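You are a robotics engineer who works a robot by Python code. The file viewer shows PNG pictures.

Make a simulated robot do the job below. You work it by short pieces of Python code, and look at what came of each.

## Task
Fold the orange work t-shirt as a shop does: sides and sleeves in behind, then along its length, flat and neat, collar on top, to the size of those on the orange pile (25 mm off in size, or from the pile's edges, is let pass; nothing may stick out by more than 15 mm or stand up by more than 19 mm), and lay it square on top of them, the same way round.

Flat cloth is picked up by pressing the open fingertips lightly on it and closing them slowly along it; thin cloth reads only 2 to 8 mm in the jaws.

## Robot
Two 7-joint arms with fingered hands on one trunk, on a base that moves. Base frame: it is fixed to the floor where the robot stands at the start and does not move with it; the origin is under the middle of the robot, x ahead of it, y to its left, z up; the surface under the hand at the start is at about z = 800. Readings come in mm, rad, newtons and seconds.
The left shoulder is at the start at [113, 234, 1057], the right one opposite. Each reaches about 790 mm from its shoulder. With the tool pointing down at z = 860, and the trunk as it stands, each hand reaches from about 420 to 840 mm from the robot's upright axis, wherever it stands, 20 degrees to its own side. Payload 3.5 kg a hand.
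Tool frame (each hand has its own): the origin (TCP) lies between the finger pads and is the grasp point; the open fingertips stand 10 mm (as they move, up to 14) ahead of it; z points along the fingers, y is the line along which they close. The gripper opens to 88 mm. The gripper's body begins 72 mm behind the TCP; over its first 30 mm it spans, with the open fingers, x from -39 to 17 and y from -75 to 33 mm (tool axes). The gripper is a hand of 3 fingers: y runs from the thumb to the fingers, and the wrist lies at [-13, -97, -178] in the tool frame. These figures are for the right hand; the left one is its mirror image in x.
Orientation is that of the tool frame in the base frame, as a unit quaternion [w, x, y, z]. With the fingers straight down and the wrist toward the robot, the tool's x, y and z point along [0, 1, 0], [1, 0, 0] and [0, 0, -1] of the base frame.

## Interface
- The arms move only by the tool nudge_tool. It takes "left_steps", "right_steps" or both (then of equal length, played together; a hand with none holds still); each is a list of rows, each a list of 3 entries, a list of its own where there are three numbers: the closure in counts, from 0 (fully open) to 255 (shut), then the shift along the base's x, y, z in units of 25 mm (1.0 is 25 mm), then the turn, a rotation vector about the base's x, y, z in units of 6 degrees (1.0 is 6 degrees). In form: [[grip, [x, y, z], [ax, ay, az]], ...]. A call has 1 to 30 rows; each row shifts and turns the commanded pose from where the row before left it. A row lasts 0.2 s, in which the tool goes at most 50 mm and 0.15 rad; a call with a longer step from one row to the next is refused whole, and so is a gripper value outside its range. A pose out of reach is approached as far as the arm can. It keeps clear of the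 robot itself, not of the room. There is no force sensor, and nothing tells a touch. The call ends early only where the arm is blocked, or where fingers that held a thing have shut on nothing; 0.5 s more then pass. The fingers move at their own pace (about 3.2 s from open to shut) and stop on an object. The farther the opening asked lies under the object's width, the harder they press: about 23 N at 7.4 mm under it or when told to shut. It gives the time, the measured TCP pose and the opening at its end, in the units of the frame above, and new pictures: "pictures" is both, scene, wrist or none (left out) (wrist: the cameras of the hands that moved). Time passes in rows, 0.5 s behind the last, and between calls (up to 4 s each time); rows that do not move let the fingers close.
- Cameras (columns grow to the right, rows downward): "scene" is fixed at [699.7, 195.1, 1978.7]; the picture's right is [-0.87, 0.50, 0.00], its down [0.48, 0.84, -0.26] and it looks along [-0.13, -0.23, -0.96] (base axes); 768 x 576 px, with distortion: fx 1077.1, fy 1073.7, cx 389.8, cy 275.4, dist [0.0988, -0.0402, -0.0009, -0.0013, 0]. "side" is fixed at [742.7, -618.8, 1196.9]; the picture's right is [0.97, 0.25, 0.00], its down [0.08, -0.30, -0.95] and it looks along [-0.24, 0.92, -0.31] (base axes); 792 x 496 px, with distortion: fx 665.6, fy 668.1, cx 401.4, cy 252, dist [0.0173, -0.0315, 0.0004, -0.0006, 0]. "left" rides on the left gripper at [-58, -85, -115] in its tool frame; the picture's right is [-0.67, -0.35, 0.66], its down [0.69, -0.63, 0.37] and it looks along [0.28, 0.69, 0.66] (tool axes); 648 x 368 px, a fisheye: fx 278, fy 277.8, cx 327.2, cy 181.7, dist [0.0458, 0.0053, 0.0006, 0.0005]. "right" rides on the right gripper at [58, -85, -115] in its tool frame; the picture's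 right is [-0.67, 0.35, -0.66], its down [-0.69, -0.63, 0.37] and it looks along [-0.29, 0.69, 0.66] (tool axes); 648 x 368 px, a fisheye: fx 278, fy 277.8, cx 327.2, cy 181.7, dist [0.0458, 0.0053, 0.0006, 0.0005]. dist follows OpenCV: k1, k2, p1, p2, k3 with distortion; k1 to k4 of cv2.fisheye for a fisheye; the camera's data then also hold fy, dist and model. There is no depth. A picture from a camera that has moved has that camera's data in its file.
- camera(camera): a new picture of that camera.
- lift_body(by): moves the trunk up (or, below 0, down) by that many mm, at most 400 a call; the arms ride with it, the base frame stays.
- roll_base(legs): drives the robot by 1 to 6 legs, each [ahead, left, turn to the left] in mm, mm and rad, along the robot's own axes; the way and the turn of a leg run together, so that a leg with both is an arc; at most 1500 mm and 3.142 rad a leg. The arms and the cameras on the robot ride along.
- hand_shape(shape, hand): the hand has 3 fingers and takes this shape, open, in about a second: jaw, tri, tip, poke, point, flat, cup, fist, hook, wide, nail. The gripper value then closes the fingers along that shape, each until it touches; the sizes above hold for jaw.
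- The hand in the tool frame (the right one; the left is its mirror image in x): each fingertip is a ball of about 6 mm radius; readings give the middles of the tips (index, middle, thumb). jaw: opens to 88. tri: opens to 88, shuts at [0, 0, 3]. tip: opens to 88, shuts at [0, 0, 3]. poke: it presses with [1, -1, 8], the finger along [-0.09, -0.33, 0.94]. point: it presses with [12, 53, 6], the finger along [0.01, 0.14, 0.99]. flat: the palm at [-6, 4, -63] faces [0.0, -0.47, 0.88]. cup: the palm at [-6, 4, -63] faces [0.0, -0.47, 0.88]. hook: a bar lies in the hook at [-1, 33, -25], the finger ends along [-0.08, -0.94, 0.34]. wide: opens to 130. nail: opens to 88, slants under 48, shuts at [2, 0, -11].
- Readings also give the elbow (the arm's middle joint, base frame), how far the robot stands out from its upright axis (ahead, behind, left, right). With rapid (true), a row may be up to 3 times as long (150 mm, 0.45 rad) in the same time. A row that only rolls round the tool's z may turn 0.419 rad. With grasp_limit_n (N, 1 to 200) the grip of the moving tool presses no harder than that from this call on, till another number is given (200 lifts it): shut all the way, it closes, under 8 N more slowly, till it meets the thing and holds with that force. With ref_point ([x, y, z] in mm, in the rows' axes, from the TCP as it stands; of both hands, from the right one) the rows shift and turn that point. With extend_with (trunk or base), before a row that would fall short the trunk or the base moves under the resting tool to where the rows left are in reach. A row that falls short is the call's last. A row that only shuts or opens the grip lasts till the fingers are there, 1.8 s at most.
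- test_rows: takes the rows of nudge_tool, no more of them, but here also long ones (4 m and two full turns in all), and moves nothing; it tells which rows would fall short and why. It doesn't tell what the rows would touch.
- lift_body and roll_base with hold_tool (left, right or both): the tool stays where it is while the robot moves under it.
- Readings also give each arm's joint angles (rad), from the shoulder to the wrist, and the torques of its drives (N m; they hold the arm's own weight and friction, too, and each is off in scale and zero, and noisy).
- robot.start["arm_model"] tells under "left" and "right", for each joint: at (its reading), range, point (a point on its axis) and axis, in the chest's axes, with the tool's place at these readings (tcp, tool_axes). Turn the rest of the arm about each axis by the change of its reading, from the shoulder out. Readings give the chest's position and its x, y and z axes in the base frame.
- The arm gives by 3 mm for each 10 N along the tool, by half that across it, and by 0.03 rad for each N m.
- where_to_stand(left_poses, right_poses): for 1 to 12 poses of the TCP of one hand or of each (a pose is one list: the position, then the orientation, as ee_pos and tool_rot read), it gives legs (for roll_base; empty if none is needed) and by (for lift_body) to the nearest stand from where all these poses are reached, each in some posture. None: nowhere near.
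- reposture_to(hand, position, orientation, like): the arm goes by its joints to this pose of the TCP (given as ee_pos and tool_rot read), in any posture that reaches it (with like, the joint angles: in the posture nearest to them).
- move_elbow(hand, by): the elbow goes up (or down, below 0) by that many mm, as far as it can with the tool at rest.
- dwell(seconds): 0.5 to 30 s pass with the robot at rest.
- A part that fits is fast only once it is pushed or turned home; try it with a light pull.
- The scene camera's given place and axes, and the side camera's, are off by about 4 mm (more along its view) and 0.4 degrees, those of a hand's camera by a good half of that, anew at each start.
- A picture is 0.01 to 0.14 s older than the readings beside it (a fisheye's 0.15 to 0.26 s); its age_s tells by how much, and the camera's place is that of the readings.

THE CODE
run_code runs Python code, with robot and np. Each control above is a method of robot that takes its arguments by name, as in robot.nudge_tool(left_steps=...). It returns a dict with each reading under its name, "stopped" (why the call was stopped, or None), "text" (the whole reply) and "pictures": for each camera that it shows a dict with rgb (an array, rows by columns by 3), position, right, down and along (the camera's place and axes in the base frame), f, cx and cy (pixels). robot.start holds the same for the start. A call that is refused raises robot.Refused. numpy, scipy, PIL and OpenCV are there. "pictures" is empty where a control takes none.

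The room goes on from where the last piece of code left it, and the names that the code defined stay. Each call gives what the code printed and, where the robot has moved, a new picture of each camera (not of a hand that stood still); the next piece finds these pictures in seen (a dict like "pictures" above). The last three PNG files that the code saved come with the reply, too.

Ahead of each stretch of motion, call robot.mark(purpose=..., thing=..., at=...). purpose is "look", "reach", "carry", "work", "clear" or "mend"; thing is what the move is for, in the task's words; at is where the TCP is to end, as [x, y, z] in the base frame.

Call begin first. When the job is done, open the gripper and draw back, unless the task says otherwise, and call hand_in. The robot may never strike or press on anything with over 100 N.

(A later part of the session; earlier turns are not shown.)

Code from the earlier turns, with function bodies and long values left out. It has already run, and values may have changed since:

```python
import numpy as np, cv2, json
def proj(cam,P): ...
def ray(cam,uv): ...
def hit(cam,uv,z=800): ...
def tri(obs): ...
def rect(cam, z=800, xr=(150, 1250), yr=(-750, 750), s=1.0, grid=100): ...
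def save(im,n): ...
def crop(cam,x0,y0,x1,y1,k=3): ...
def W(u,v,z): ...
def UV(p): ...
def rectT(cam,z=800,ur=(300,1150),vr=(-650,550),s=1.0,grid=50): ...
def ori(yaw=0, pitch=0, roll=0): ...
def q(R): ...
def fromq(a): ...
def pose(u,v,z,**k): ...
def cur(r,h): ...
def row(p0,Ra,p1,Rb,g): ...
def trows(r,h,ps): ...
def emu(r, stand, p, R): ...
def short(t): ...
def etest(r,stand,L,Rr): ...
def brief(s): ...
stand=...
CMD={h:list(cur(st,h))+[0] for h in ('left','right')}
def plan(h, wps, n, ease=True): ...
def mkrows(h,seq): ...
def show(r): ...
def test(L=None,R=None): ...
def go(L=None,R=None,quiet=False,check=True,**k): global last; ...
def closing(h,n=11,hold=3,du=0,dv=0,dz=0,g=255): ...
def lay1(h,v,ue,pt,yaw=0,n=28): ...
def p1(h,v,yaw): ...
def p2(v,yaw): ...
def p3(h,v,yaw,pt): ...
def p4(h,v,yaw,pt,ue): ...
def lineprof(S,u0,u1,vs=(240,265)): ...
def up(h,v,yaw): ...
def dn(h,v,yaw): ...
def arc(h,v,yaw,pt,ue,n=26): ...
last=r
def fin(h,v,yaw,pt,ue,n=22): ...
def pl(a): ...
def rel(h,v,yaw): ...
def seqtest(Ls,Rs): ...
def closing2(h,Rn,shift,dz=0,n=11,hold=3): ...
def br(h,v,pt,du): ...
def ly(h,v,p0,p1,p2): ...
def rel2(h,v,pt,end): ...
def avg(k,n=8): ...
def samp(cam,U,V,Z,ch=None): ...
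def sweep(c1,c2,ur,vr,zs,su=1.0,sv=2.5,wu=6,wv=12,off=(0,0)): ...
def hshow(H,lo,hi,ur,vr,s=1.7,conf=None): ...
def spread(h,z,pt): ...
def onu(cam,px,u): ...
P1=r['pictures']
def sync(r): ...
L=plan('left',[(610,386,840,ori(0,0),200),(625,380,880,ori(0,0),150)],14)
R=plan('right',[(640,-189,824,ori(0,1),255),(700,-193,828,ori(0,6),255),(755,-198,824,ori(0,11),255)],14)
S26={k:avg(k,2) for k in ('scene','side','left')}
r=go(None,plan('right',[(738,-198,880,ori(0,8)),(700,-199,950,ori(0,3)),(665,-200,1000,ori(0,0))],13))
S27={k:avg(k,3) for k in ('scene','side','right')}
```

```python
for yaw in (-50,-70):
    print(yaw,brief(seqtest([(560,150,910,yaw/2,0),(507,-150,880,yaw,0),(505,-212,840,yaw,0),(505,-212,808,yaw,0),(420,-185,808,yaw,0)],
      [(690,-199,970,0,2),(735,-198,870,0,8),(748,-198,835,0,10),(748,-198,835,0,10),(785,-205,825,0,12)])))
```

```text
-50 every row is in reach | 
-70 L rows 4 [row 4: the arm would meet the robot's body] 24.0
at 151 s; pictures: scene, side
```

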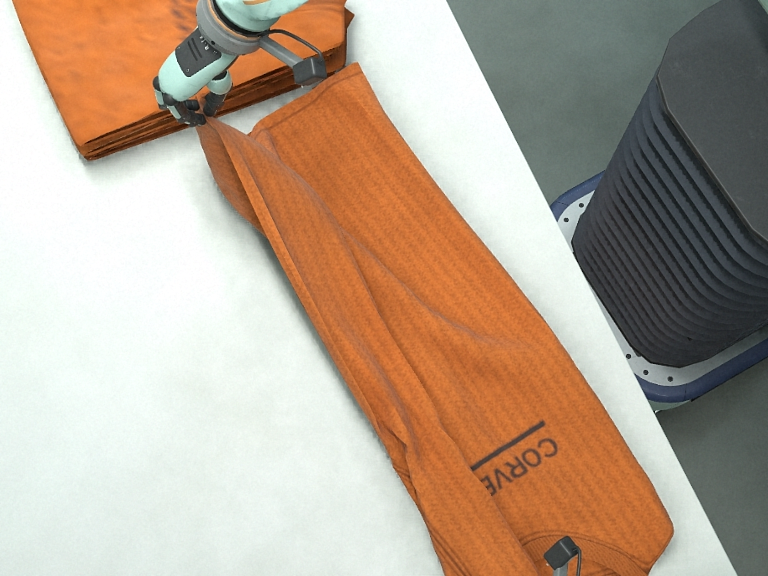

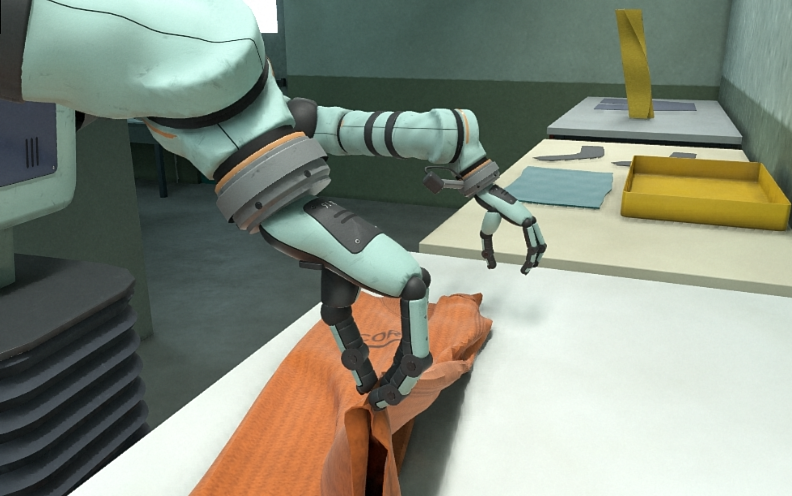

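```python
import inspect
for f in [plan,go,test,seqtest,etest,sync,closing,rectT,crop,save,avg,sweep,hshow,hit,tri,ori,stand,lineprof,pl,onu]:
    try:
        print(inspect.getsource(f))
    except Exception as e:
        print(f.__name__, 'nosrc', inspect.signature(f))
sc=robot.camera(camera='scene'); sd=robot.camera(camera='side')
print(sc.keys())
print(CMD)
```

```text
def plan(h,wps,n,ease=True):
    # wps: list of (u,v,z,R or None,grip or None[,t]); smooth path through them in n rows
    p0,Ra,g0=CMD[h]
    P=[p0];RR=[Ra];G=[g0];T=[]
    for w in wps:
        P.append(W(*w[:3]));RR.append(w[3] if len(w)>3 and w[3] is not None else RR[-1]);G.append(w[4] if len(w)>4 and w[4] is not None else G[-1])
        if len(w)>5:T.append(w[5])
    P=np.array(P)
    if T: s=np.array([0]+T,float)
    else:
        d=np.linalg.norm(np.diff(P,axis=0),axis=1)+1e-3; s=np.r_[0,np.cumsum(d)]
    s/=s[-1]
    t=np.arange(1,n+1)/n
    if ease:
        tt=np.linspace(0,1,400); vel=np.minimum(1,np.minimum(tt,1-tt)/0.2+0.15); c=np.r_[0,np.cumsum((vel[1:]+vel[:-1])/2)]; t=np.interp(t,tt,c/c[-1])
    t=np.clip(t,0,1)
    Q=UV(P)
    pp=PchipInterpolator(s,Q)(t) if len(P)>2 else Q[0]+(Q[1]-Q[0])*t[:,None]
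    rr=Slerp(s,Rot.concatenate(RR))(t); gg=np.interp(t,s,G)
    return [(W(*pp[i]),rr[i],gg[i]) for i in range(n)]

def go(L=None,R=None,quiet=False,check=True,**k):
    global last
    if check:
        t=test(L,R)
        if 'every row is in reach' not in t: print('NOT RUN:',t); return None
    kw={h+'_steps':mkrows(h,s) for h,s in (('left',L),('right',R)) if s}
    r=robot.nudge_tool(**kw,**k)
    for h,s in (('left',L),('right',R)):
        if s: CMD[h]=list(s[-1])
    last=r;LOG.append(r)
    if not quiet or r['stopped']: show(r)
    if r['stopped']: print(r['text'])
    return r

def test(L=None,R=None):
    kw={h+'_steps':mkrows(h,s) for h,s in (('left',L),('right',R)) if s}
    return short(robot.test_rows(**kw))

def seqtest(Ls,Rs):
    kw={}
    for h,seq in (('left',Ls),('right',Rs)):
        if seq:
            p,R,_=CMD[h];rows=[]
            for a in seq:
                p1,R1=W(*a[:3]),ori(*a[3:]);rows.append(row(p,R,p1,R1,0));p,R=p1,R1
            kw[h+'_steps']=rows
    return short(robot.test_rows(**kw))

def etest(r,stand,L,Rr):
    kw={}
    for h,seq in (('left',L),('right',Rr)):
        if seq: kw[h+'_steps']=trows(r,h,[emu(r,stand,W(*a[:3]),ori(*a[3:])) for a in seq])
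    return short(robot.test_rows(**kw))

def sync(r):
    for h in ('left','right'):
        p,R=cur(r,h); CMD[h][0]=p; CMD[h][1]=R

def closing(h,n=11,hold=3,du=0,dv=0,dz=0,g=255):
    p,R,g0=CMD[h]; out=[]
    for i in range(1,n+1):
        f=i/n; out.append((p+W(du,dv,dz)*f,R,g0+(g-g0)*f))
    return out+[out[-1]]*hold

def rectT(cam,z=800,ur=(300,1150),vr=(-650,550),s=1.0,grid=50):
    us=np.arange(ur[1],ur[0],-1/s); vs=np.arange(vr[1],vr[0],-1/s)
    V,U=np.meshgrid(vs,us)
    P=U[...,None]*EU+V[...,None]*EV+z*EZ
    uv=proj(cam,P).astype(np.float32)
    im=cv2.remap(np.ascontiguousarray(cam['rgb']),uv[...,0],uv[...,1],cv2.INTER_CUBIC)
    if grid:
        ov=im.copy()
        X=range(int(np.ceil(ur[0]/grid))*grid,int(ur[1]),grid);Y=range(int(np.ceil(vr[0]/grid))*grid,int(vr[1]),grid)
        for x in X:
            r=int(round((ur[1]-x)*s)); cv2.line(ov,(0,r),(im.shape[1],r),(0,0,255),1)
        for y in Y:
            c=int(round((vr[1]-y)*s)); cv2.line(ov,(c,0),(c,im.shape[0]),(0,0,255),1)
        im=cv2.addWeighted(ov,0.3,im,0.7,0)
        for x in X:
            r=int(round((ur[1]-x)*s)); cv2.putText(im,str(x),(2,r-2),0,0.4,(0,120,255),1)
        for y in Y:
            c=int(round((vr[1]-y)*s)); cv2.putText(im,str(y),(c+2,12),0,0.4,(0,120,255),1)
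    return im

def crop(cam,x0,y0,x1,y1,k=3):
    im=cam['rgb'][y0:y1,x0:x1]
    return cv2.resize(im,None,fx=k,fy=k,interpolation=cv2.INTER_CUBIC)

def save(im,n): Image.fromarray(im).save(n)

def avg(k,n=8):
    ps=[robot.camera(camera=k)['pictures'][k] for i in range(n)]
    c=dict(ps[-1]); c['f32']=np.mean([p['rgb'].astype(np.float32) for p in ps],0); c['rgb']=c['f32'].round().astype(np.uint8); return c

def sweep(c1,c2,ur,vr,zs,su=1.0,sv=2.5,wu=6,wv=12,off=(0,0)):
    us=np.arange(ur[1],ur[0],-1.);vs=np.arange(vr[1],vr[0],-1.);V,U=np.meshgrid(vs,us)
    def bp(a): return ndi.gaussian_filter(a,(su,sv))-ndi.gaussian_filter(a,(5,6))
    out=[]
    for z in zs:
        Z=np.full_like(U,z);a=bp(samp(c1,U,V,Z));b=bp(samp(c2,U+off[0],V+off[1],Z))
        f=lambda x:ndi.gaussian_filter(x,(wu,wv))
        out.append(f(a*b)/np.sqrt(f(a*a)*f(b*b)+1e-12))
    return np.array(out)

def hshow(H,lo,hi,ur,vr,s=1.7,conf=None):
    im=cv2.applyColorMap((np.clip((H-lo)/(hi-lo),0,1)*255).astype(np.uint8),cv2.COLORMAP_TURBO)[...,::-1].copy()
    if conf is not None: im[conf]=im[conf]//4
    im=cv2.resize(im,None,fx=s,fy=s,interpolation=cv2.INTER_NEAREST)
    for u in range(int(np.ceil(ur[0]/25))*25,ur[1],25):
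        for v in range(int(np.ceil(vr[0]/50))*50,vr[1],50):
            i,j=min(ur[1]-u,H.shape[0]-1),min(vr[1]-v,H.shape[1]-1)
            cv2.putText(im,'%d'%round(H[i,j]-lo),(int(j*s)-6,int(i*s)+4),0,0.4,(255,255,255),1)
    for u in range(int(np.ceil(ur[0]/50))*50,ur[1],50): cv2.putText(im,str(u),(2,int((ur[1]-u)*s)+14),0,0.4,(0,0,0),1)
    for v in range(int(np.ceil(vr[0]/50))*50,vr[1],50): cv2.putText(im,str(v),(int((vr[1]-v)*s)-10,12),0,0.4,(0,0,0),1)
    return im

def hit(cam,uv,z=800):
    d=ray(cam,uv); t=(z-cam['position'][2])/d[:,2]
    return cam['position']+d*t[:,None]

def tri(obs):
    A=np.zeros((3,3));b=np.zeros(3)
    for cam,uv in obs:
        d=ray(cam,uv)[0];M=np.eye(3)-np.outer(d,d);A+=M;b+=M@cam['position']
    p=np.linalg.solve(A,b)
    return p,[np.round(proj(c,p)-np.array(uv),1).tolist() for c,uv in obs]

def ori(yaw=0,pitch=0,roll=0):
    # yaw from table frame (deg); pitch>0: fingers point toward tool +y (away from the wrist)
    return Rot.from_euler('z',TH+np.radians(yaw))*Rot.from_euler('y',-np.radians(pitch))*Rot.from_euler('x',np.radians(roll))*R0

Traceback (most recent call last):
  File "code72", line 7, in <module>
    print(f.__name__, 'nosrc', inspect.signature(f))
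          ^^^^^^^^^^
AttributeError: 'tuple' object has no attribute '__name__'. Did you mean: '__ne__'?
at 151 s; pictures: none, as the robot has not moved
```

```python
sc=avg('scene',4); sd=avg('side',4)
save(rectT(sc,800,(300,1000),(-650,620),0.9),'a.png')
save(cv2.resize(sd['rgb'],None,fx=1.5,fy=1.5,interpolation=cv2.INTER_CUBIC),'b.png')
save(cv2.resize(sc['rgb'],None,fx=1.5,fy=1.5,interpolation=cv2.INTER_CUBIC),'c.png')
for h in CMD: print(h,UV(CMD[h][0]),CMD[h][2])
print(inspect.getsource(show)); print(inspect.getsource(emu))
print(type(stand),stand)
```

```text
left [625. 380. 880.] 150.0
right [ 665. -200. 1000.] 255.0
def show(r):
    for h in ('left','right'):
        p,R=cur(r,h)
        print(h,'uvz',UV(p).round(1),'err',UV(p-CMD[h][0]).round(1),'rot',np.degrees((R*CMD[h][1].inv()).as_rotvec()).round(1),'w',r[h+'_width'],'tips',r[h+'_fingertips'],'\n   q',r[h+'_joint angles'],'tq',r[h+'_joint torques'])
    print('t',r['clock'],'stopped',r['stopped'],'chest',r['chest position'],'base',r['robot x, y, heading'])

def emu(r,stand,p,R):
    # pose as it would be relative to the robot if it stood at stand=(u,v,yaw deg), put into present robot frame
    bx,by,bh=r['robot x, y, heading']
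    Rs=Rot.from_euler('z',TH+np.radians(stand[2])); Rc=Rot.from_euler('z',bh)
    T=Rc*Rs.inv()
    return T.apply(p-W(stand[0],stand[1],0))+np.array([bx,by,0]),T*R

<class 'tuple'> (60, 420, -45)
at 151 s; pictures: a.png, b.png, c.png
```

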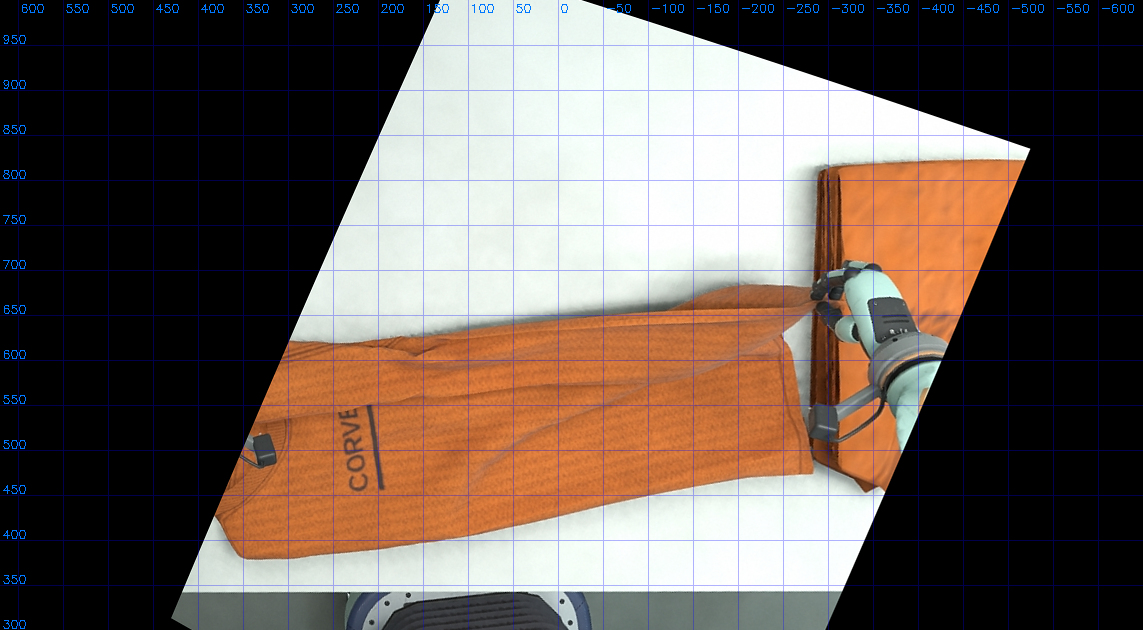

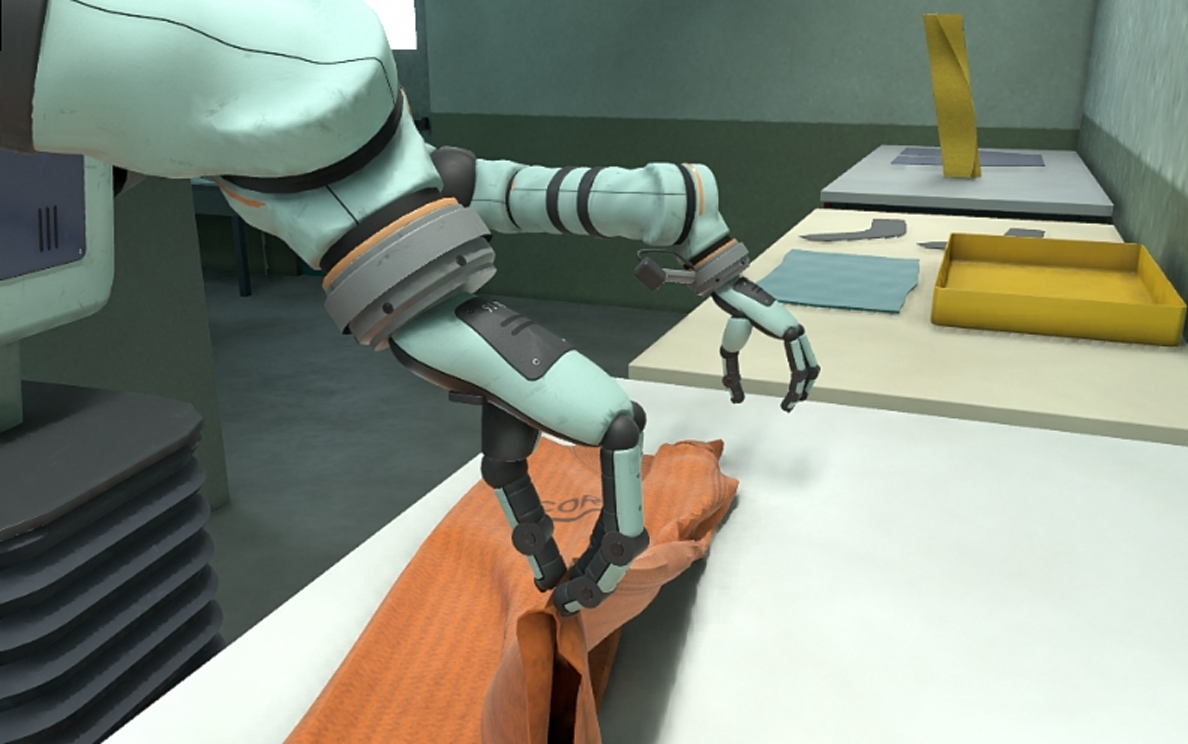

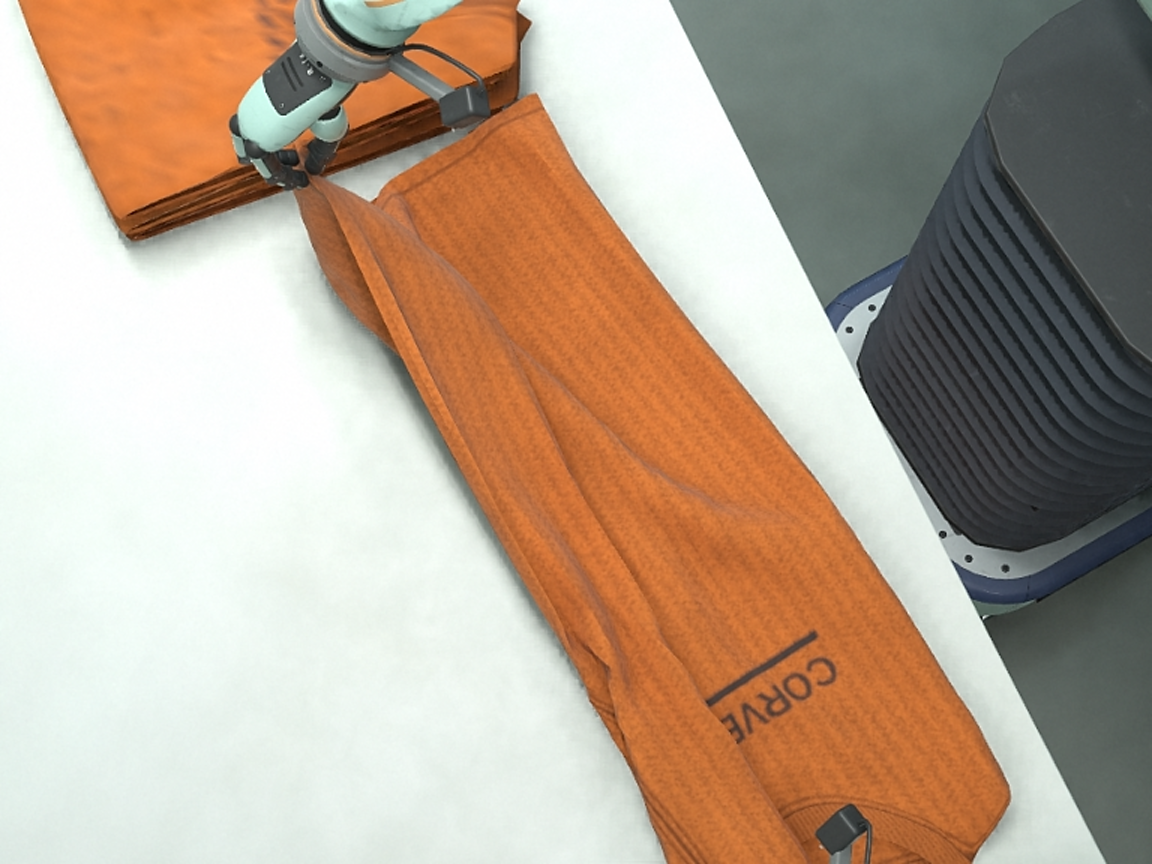

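```python
robot.mark(purpose='mend',thing='orange work t-shirt',at=W(505,-212,808).tolist())
Ls=plan('left',[(545,150,905,ori(-20,0),150,1.0),(497,-130,885,ori(-46,0),150,2.1),(505,-212,845,ori(-50,0),150,2.8)],20)
Rs=plan('right',[(690,-199,970,ori(0,0),255)],20)
print(test(Ls,Rs))
r=go(Ls,Rs)
```

```text
every row is in reach | 
left uvz [ 505.3 -211.5  845.3] err [0.3 0.5 0.3] rot [ 0.3  0.2 -0.1] w 36.6 tips [[-4.9, 24.2, 3.0], [9.9, 23.9, 3.0], [0.8, -23.8, 2.7]] 
   q [1.536, -0.15, -1.257, 0.853, 1.299, -1.004, 0.667] tq [18.03, 0.84, 2.91, 1.82, 0.02, 0.17, 0.05]
right uvz [ 691.8 -198.6  968.4] err [ 1.8  0.4 -1.6] rot [ 0.1 -0.1  0. ] w 1.8 tips [[6.0, 5.8, 3.5], [-10.7, 7.5, 3.0], [0.4, -5.0, 1.1]] 
   q [1.812, 1.094, -1.782, 1.398, -2.044, 0.962, -2.409] tq [15.73, 3.41, 5.2, -3.31, -0.38, -0.27, 0.04]
t 156.4 stopped None chest [19.8, -2.0, 1139.2] base [-2.8, -1.4, 0.001]
at 157 s; pictures: scene, right, left, side
```

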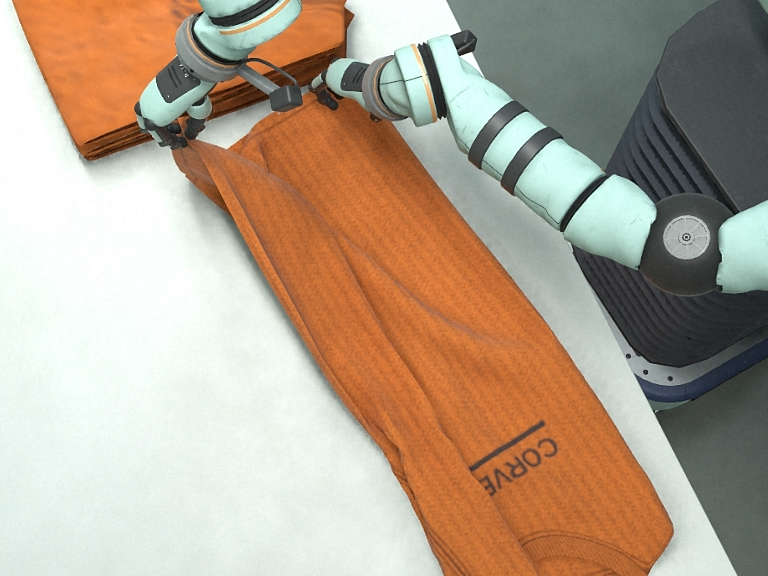

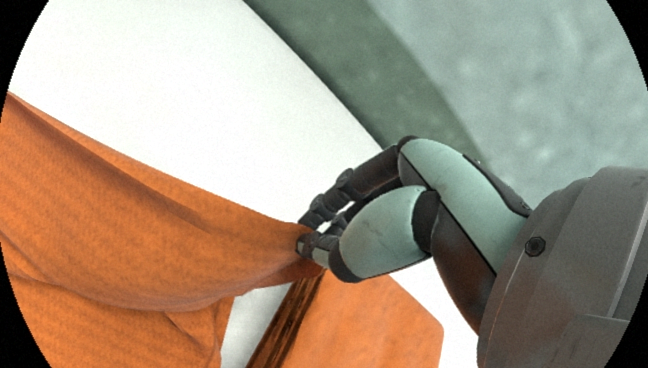

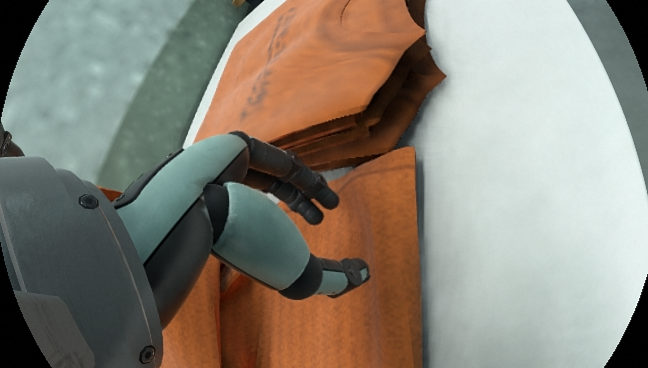

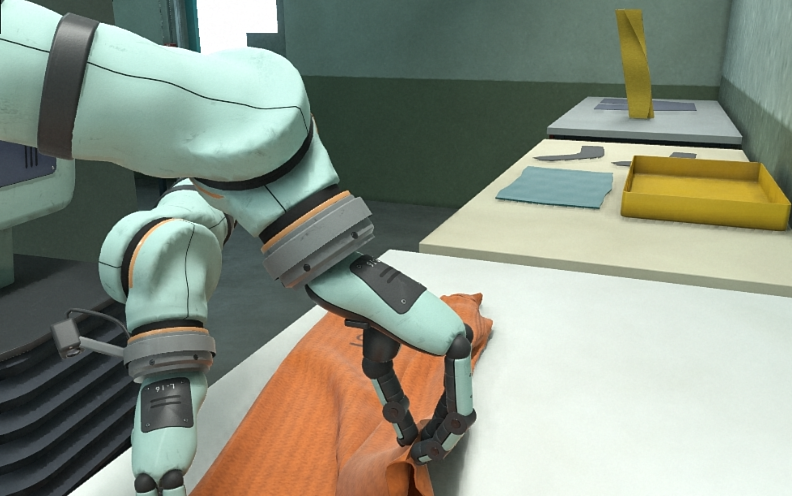

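```python
sc=seen['scene']; lc=seen['left']
im=rectT(sc,800,(300,850),(-400,100),1.5)
im2=rectT(lc,803,(300,850),(-400,100),1.5)
R=ori(-50,0)
for t in last['left_fingertips']:
    p=UV(W(505,-212,808)+R.apply(t)); print(p)
    for I in (im,im2): cv2.circle(I,(int((100-p[1])*1.5),int((850-p[0])*1.5)),6,(0,255,0),1)
save(np.hstack([im,im2]),'a.png')
```

```text
[ 516.80184238 -233.68793481  805.        ]
[ 527.94646386 -223.94486485  805.        ]
[ 490.31449044 -193.25391217  805.3       ]
at 157 s; pictures: a.png
```

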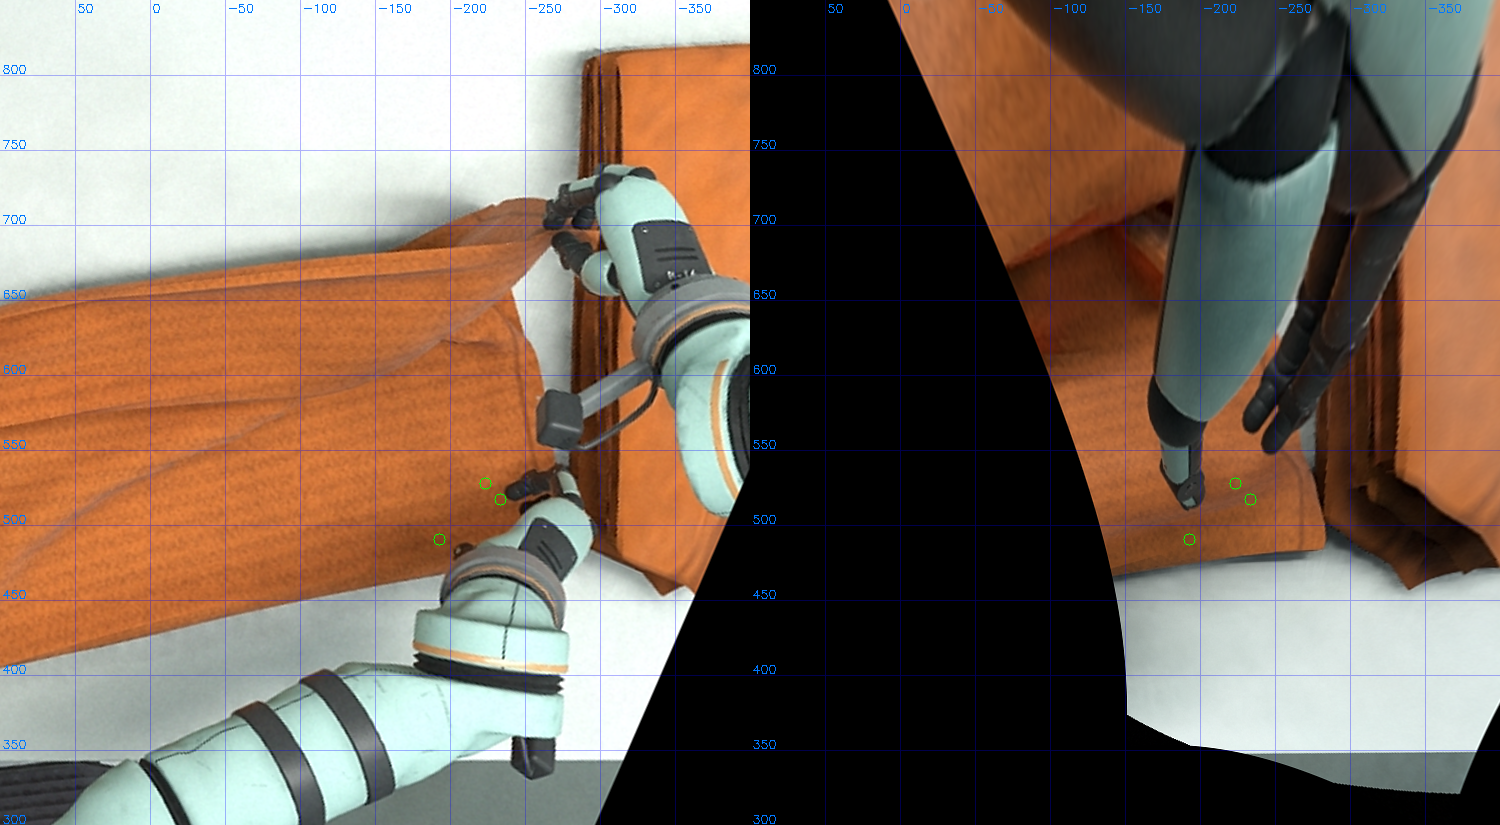

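```python
robot.mark(purpose='mend',thing='orange work t-shirt',at=W(432,-195,808).tolist())
Ls=plan('left',[(505,-212,808,ori(-50,0),150)],5)
r=go(Ls,None)
Ls=plan('left',[(475,-202,808,ori(-52,0),150),(432,-195,808,ori(-55,0),150)],14)
Rs=plan('right',[(730,-205,905,ori(0,6),255),(752,-214,850,ori(0,10),255)],14)
print(test(Ls,Rs))
```

```text
left uvz [ 505.5 -212.2  812.8] err [ 0.5 -0.2  4.8] rot [ 0.2  0.2 -0.1] w 36.6 tips [[-4.9, 24.2, 3.0], [9.9, 23.9, 3.0], [0.8, -23.8, 2.7]] 
   q [1.574, -0.192, -1.445, 0.737, 1.414, -0.829, 0.611] tq [12.07, 0.54, 0.97, 0.64, 0.19, -0.48, -0.01]
right uvz [ 690.6 -198.1  968.9] err [ 0.6  0.9 -1.1] rot [ 0.1 -0.2  0. ] w 1.8 tips [[6.0, 5.8, 3.5], [-10.7, 7.5, 3.0], [0.4, -5.0, 1.1]] 
   q [1.812, 1.094, -1.782, 1.396, -2.04, 0.962, -2.412] tq [15.66, 4.2, 5.23, -3.04, -0.3, -0.22, -0.02]
t 158.3 stopped None chest [18.3, -1.0, 1138.6] base [-2.8, -1.4, 0.001]
every row is in reach |
at 158 s; pictures: scene, left, side
```

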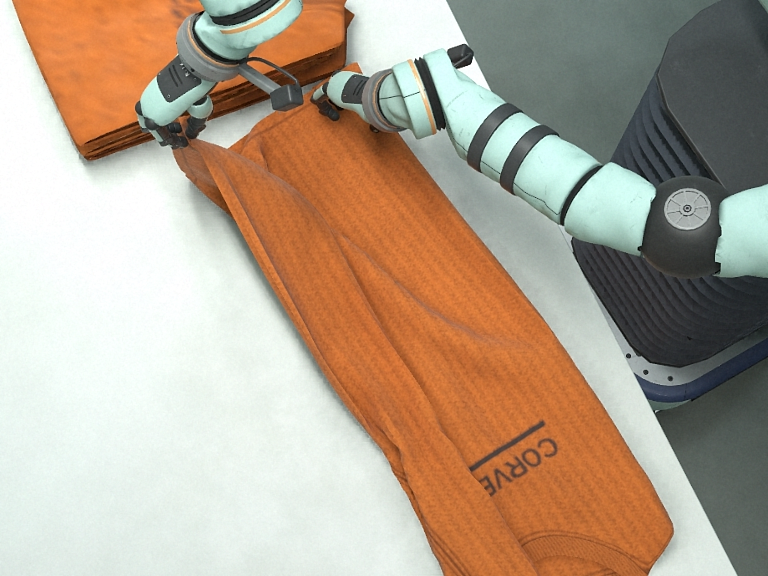

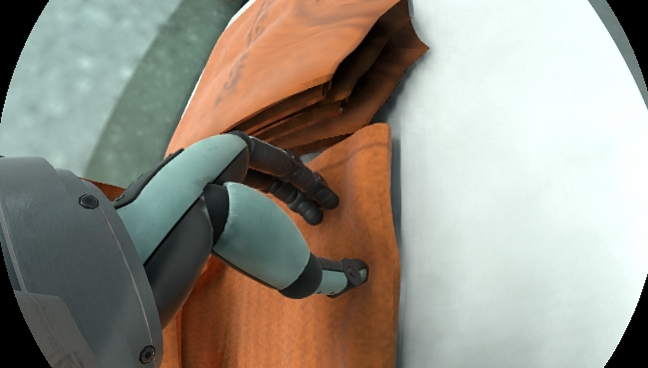

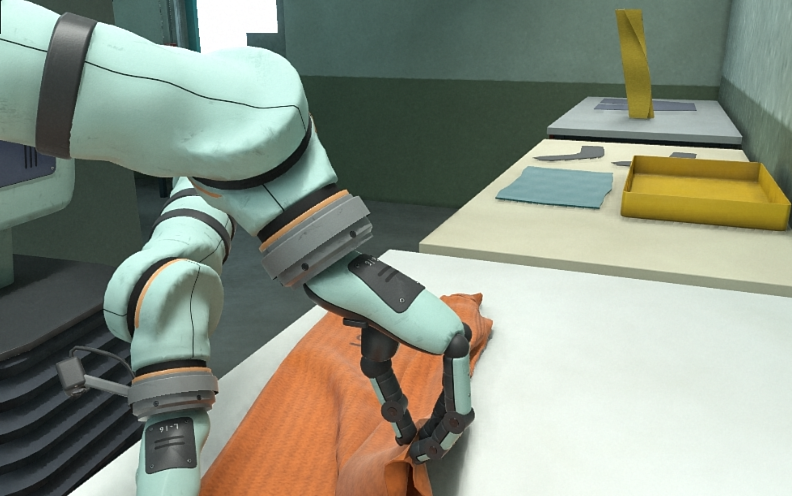

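```python
r=go(Ls,Rs)
save(rectT(r['pictures']['scene'] if r['pictures'] else robot.camera(camera='scene')['pictures']['scene'],800,(300,1000),(-450,450),1.2),'a.png')
```

```text
left uvz [ 432.7 -194.1  812.5] err [0.7 0.9 4.5] rot [ 0.1  0.1 -0.3] w 31.5 tips [[-5.5, 20.3, 3.2], [10.2, 21.1, 3.6], [1.0, -21.7, 1.7]] 
   q [1.55, 0.005, -1.518, 1.26, 1.196, -0.918, 0.979] tq [12.79, -0.37, 1.24, 0.34, 0.47, -0.18, -0.02]
right uvz [ 753.4 -213.5  849.7] err [ 1.4  0.5 -0.3] rot [-0.2  0.   0.1] w 1.8 tips [[6.0, 5.8, 3.5], [-10.7, 7.5, 3.0], [0.4, -5.0, 1.1]] 
   q [1.517, 0.874, -1.74, 1.04, -2.292, 0.6, -2.143] tq [15.98, 4.99, 4.16, -2.8, -0.36, -0.27, 0.07]
t 161.9 stopped None chest [19.0, -0.8, 1138.5] base [-2.8, -1.4, 0.001]
at 162 s; pictures: scene, right, left, side, a.png
```

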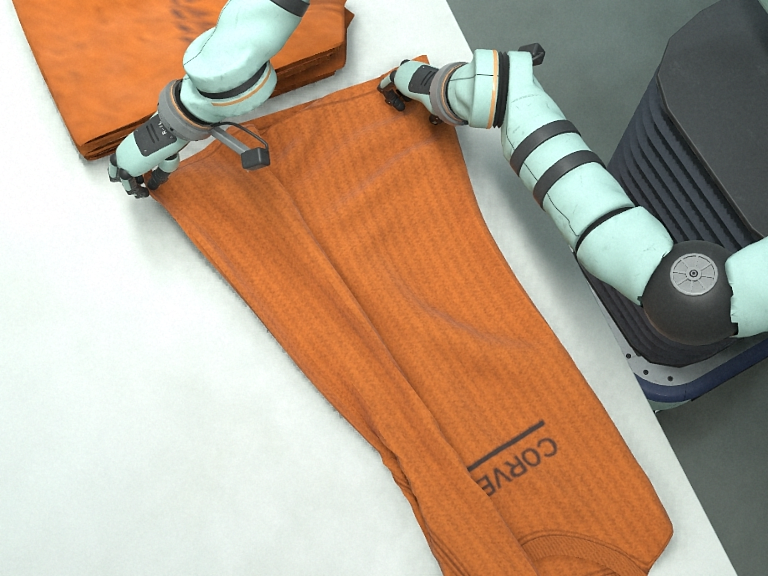

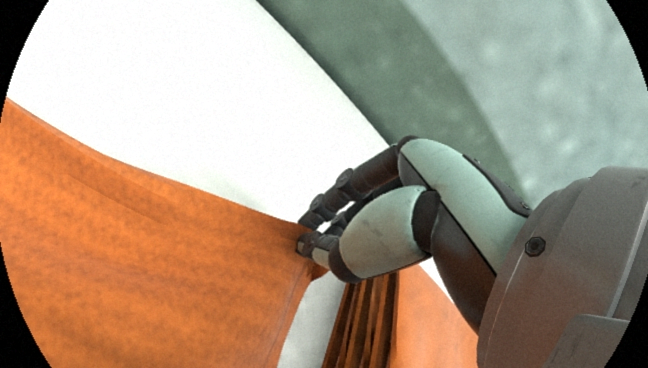

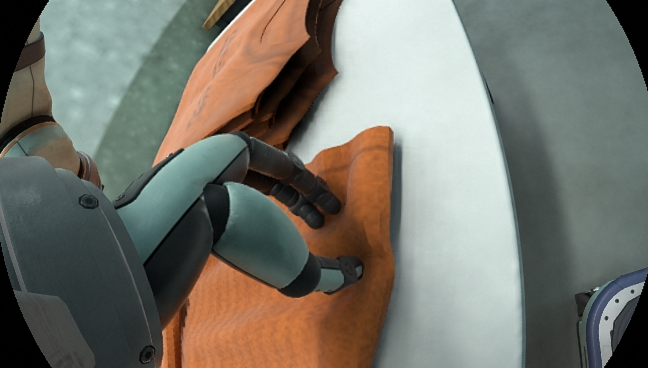

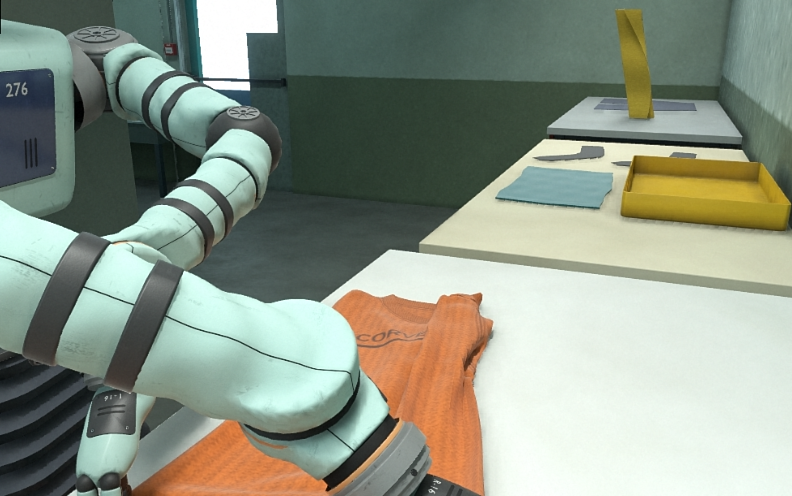

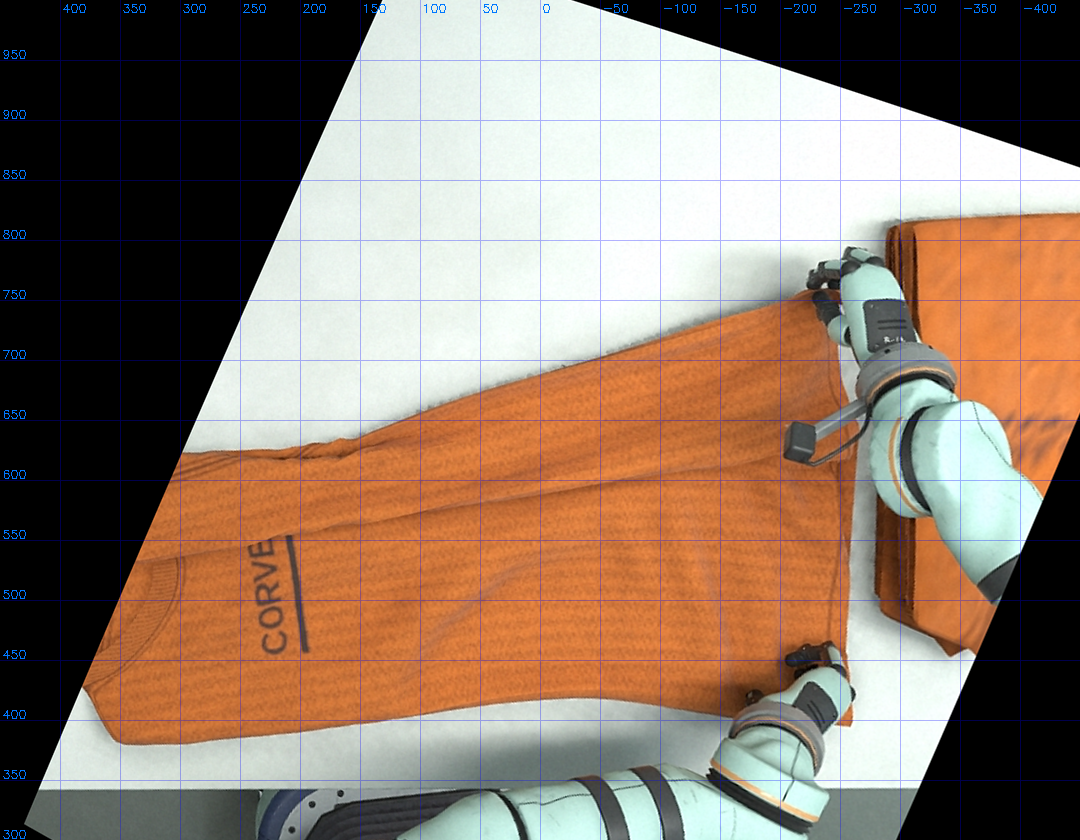

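```python
robot.mark(purpose='mend',thing='orange work t-shirt',at=W(786,-218,822).tolist())
Rs=plan('right',[(772,-217,834,ori(0,11),255),(786,-218,822,ori(0,12),255)],7)
r=go(None,Rs)
sc=avg('scene',3)
save(rectT(sc,800,(300,1000),(-450,450),1.2),'a.png')
```

```text
left uvz [ 432.9 -194.2  812.6] err [0.9 0.8 4.6] rot [ 0.1  0.1 -0.3] w 30.8 tips [[-4.8, 19.4, 3.0], [10.9, 19.8, 3.3], [1.0, -21.7, 1.7]] 
   q [1.55, 0.005, -1.518, 1.26, 1.197, -0.92, 0.977] tq [12.4, -0.07, 0.99, 0.54, 0.5, -0.12, 0.05]
right uvz [ 787.9 -217.6  821.2] err [ 1.9  0.4 -0.8] rot [ 0.  -0.2 -0.3] w 1.8 tips [[6.0, 5.8, 3.5], [-10.7, 7.5, 3.0], [0.4, -5.0, 1.1]] 
   q [1.433, 0.682, -1.696, 0.653, -2.047, 0.454, -2.384] tq [17.73, 5.02, 2.51, -3.06, -0.33, -0.36, 0.08]
t 164.2 stopped None chest [19.2, -0.9, 1138.5] base [-2.8, -1.4, 0.001]
at 164 s; pictures: scene, right, side, a.png
```

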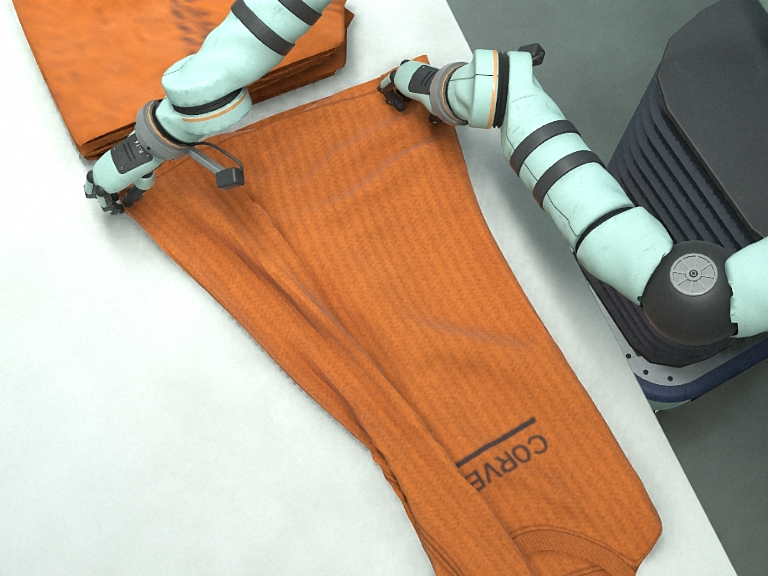

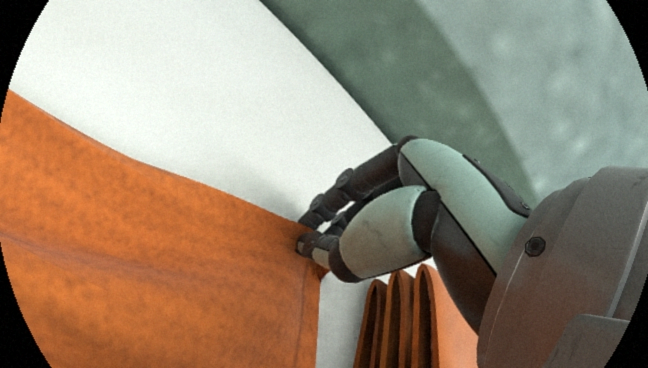

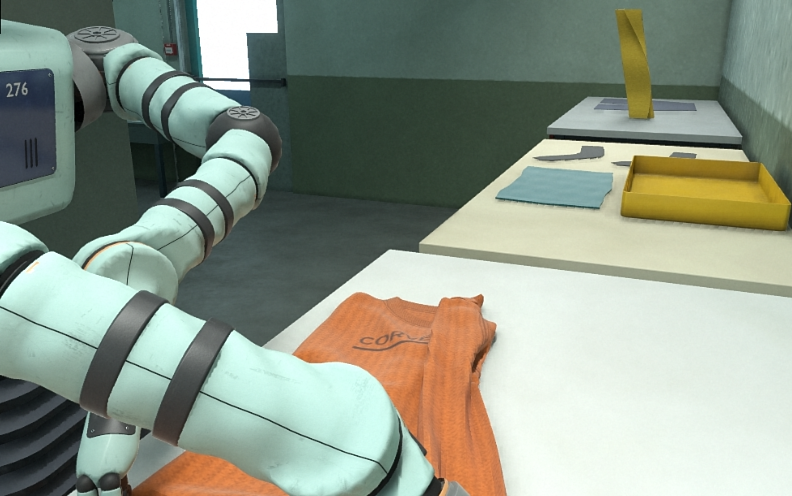

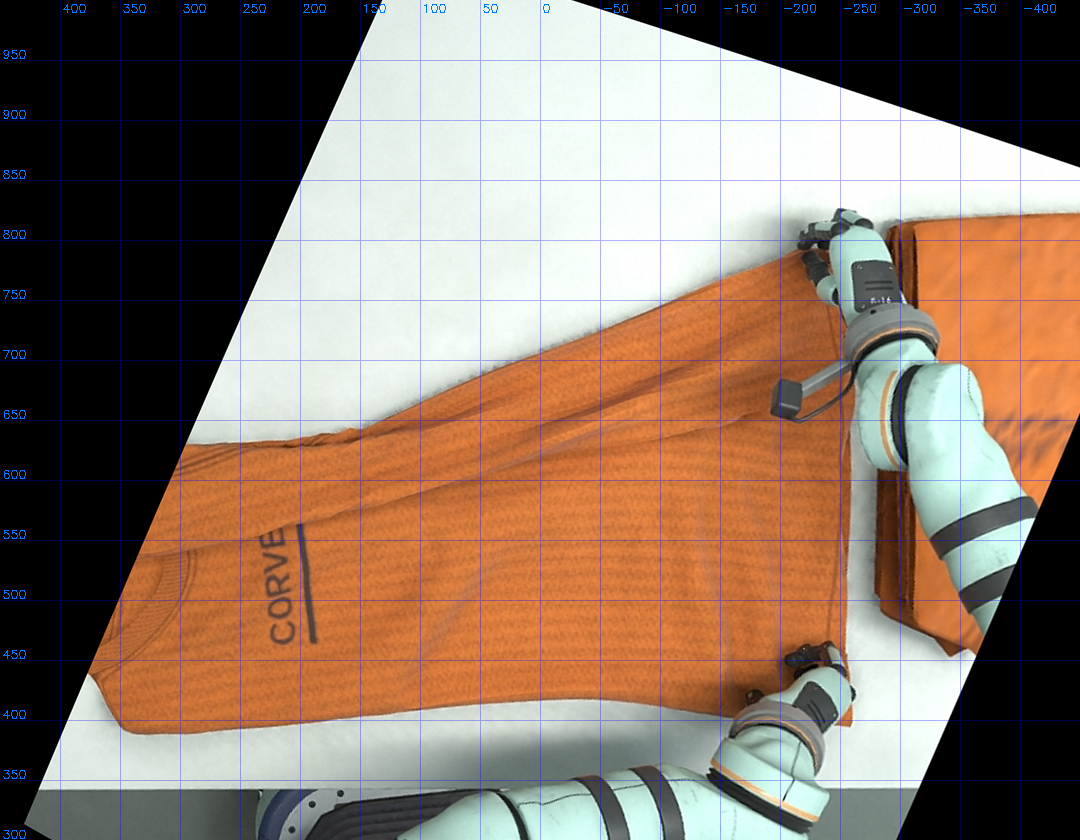

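```python
robot.mark(purpose='mend',thing='orange work t-shirt',at=W(560,350,915).tolist())
Ls=plan('left',[(445,-205,808,ori(-53,0),150)],6)
Rs=plan('right',[(786,-218,824,ori(0,12),185)],6)
r=go(Ls,Rs,quiet=True)
Ls=plan('left',[(447,-203,850,ori(-52,0),150,0.5),(490,-90,895,ori(-40,0),150,1.2),(530,150,915,ori(-18,0),150,2.3),(545,340,915,ori(0,0),150,3.4)],24)
Rs=plan('right',[(783,-218,858,ori(0,11),175,0.7),(720,-225,880,ori(0,4),140,1.9),(680,-232,880,ori(0,-1.3),128,3.4)],24)
print(test(Ls,Rs))
r=go(Ls,Rs)
sc=avg('scene',3); lc=avg('left',3); sd=avg('side',3); rc=avg('right',3)
save(rectT(sc,800,(300,1000),(-450,450),1.2),'a.png')
save(cv2.resize(lc['rgb'],None,fx=2,fy=2,interpolation=cv2.INTER_CUBIC),'b.png')
```

```text
every row is in reach | 
left uvz [545.5 340.2 915.5] err [0.5 0.2 0.5] rot [-0.2  0.  -0.1] w 36.1 tips [[-4.8, 23.8, 4.3], [9.6, 24.4, 3.0], [0.1, -24.6, 1.6]] 
   q [1.454, 1.318, -1.452, 1.785, 1.351, -0.955, 1.183] tq [16.88, 2.78, 4.22, -0.26, -0.08, 0.08, 0.11]
right uvz [ 681.3 -231.6  878.4] err [ 1.3  0.4 -1.6] rot [-0.1 -0.2  0.2] w 43.0 tips [[4.7, 27.4, 2.8], [-9.6, 26.7, 3.8], [0.5, -28.8, 1.8]] 
   q [1.637, 1.094, -1.812, 1.381, -2.114, 0.782, -2.297] tq [14.64, 4.01, 5.17, -2.84, -0.34, -0.29, 0.03]
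t 172.4 stopped None chest [19.5, 0.1, 1139.6] base [-2.8, -1.4, 0.001]
at 172 s; pictures: scene, right, left, side, a.png, b.png
```

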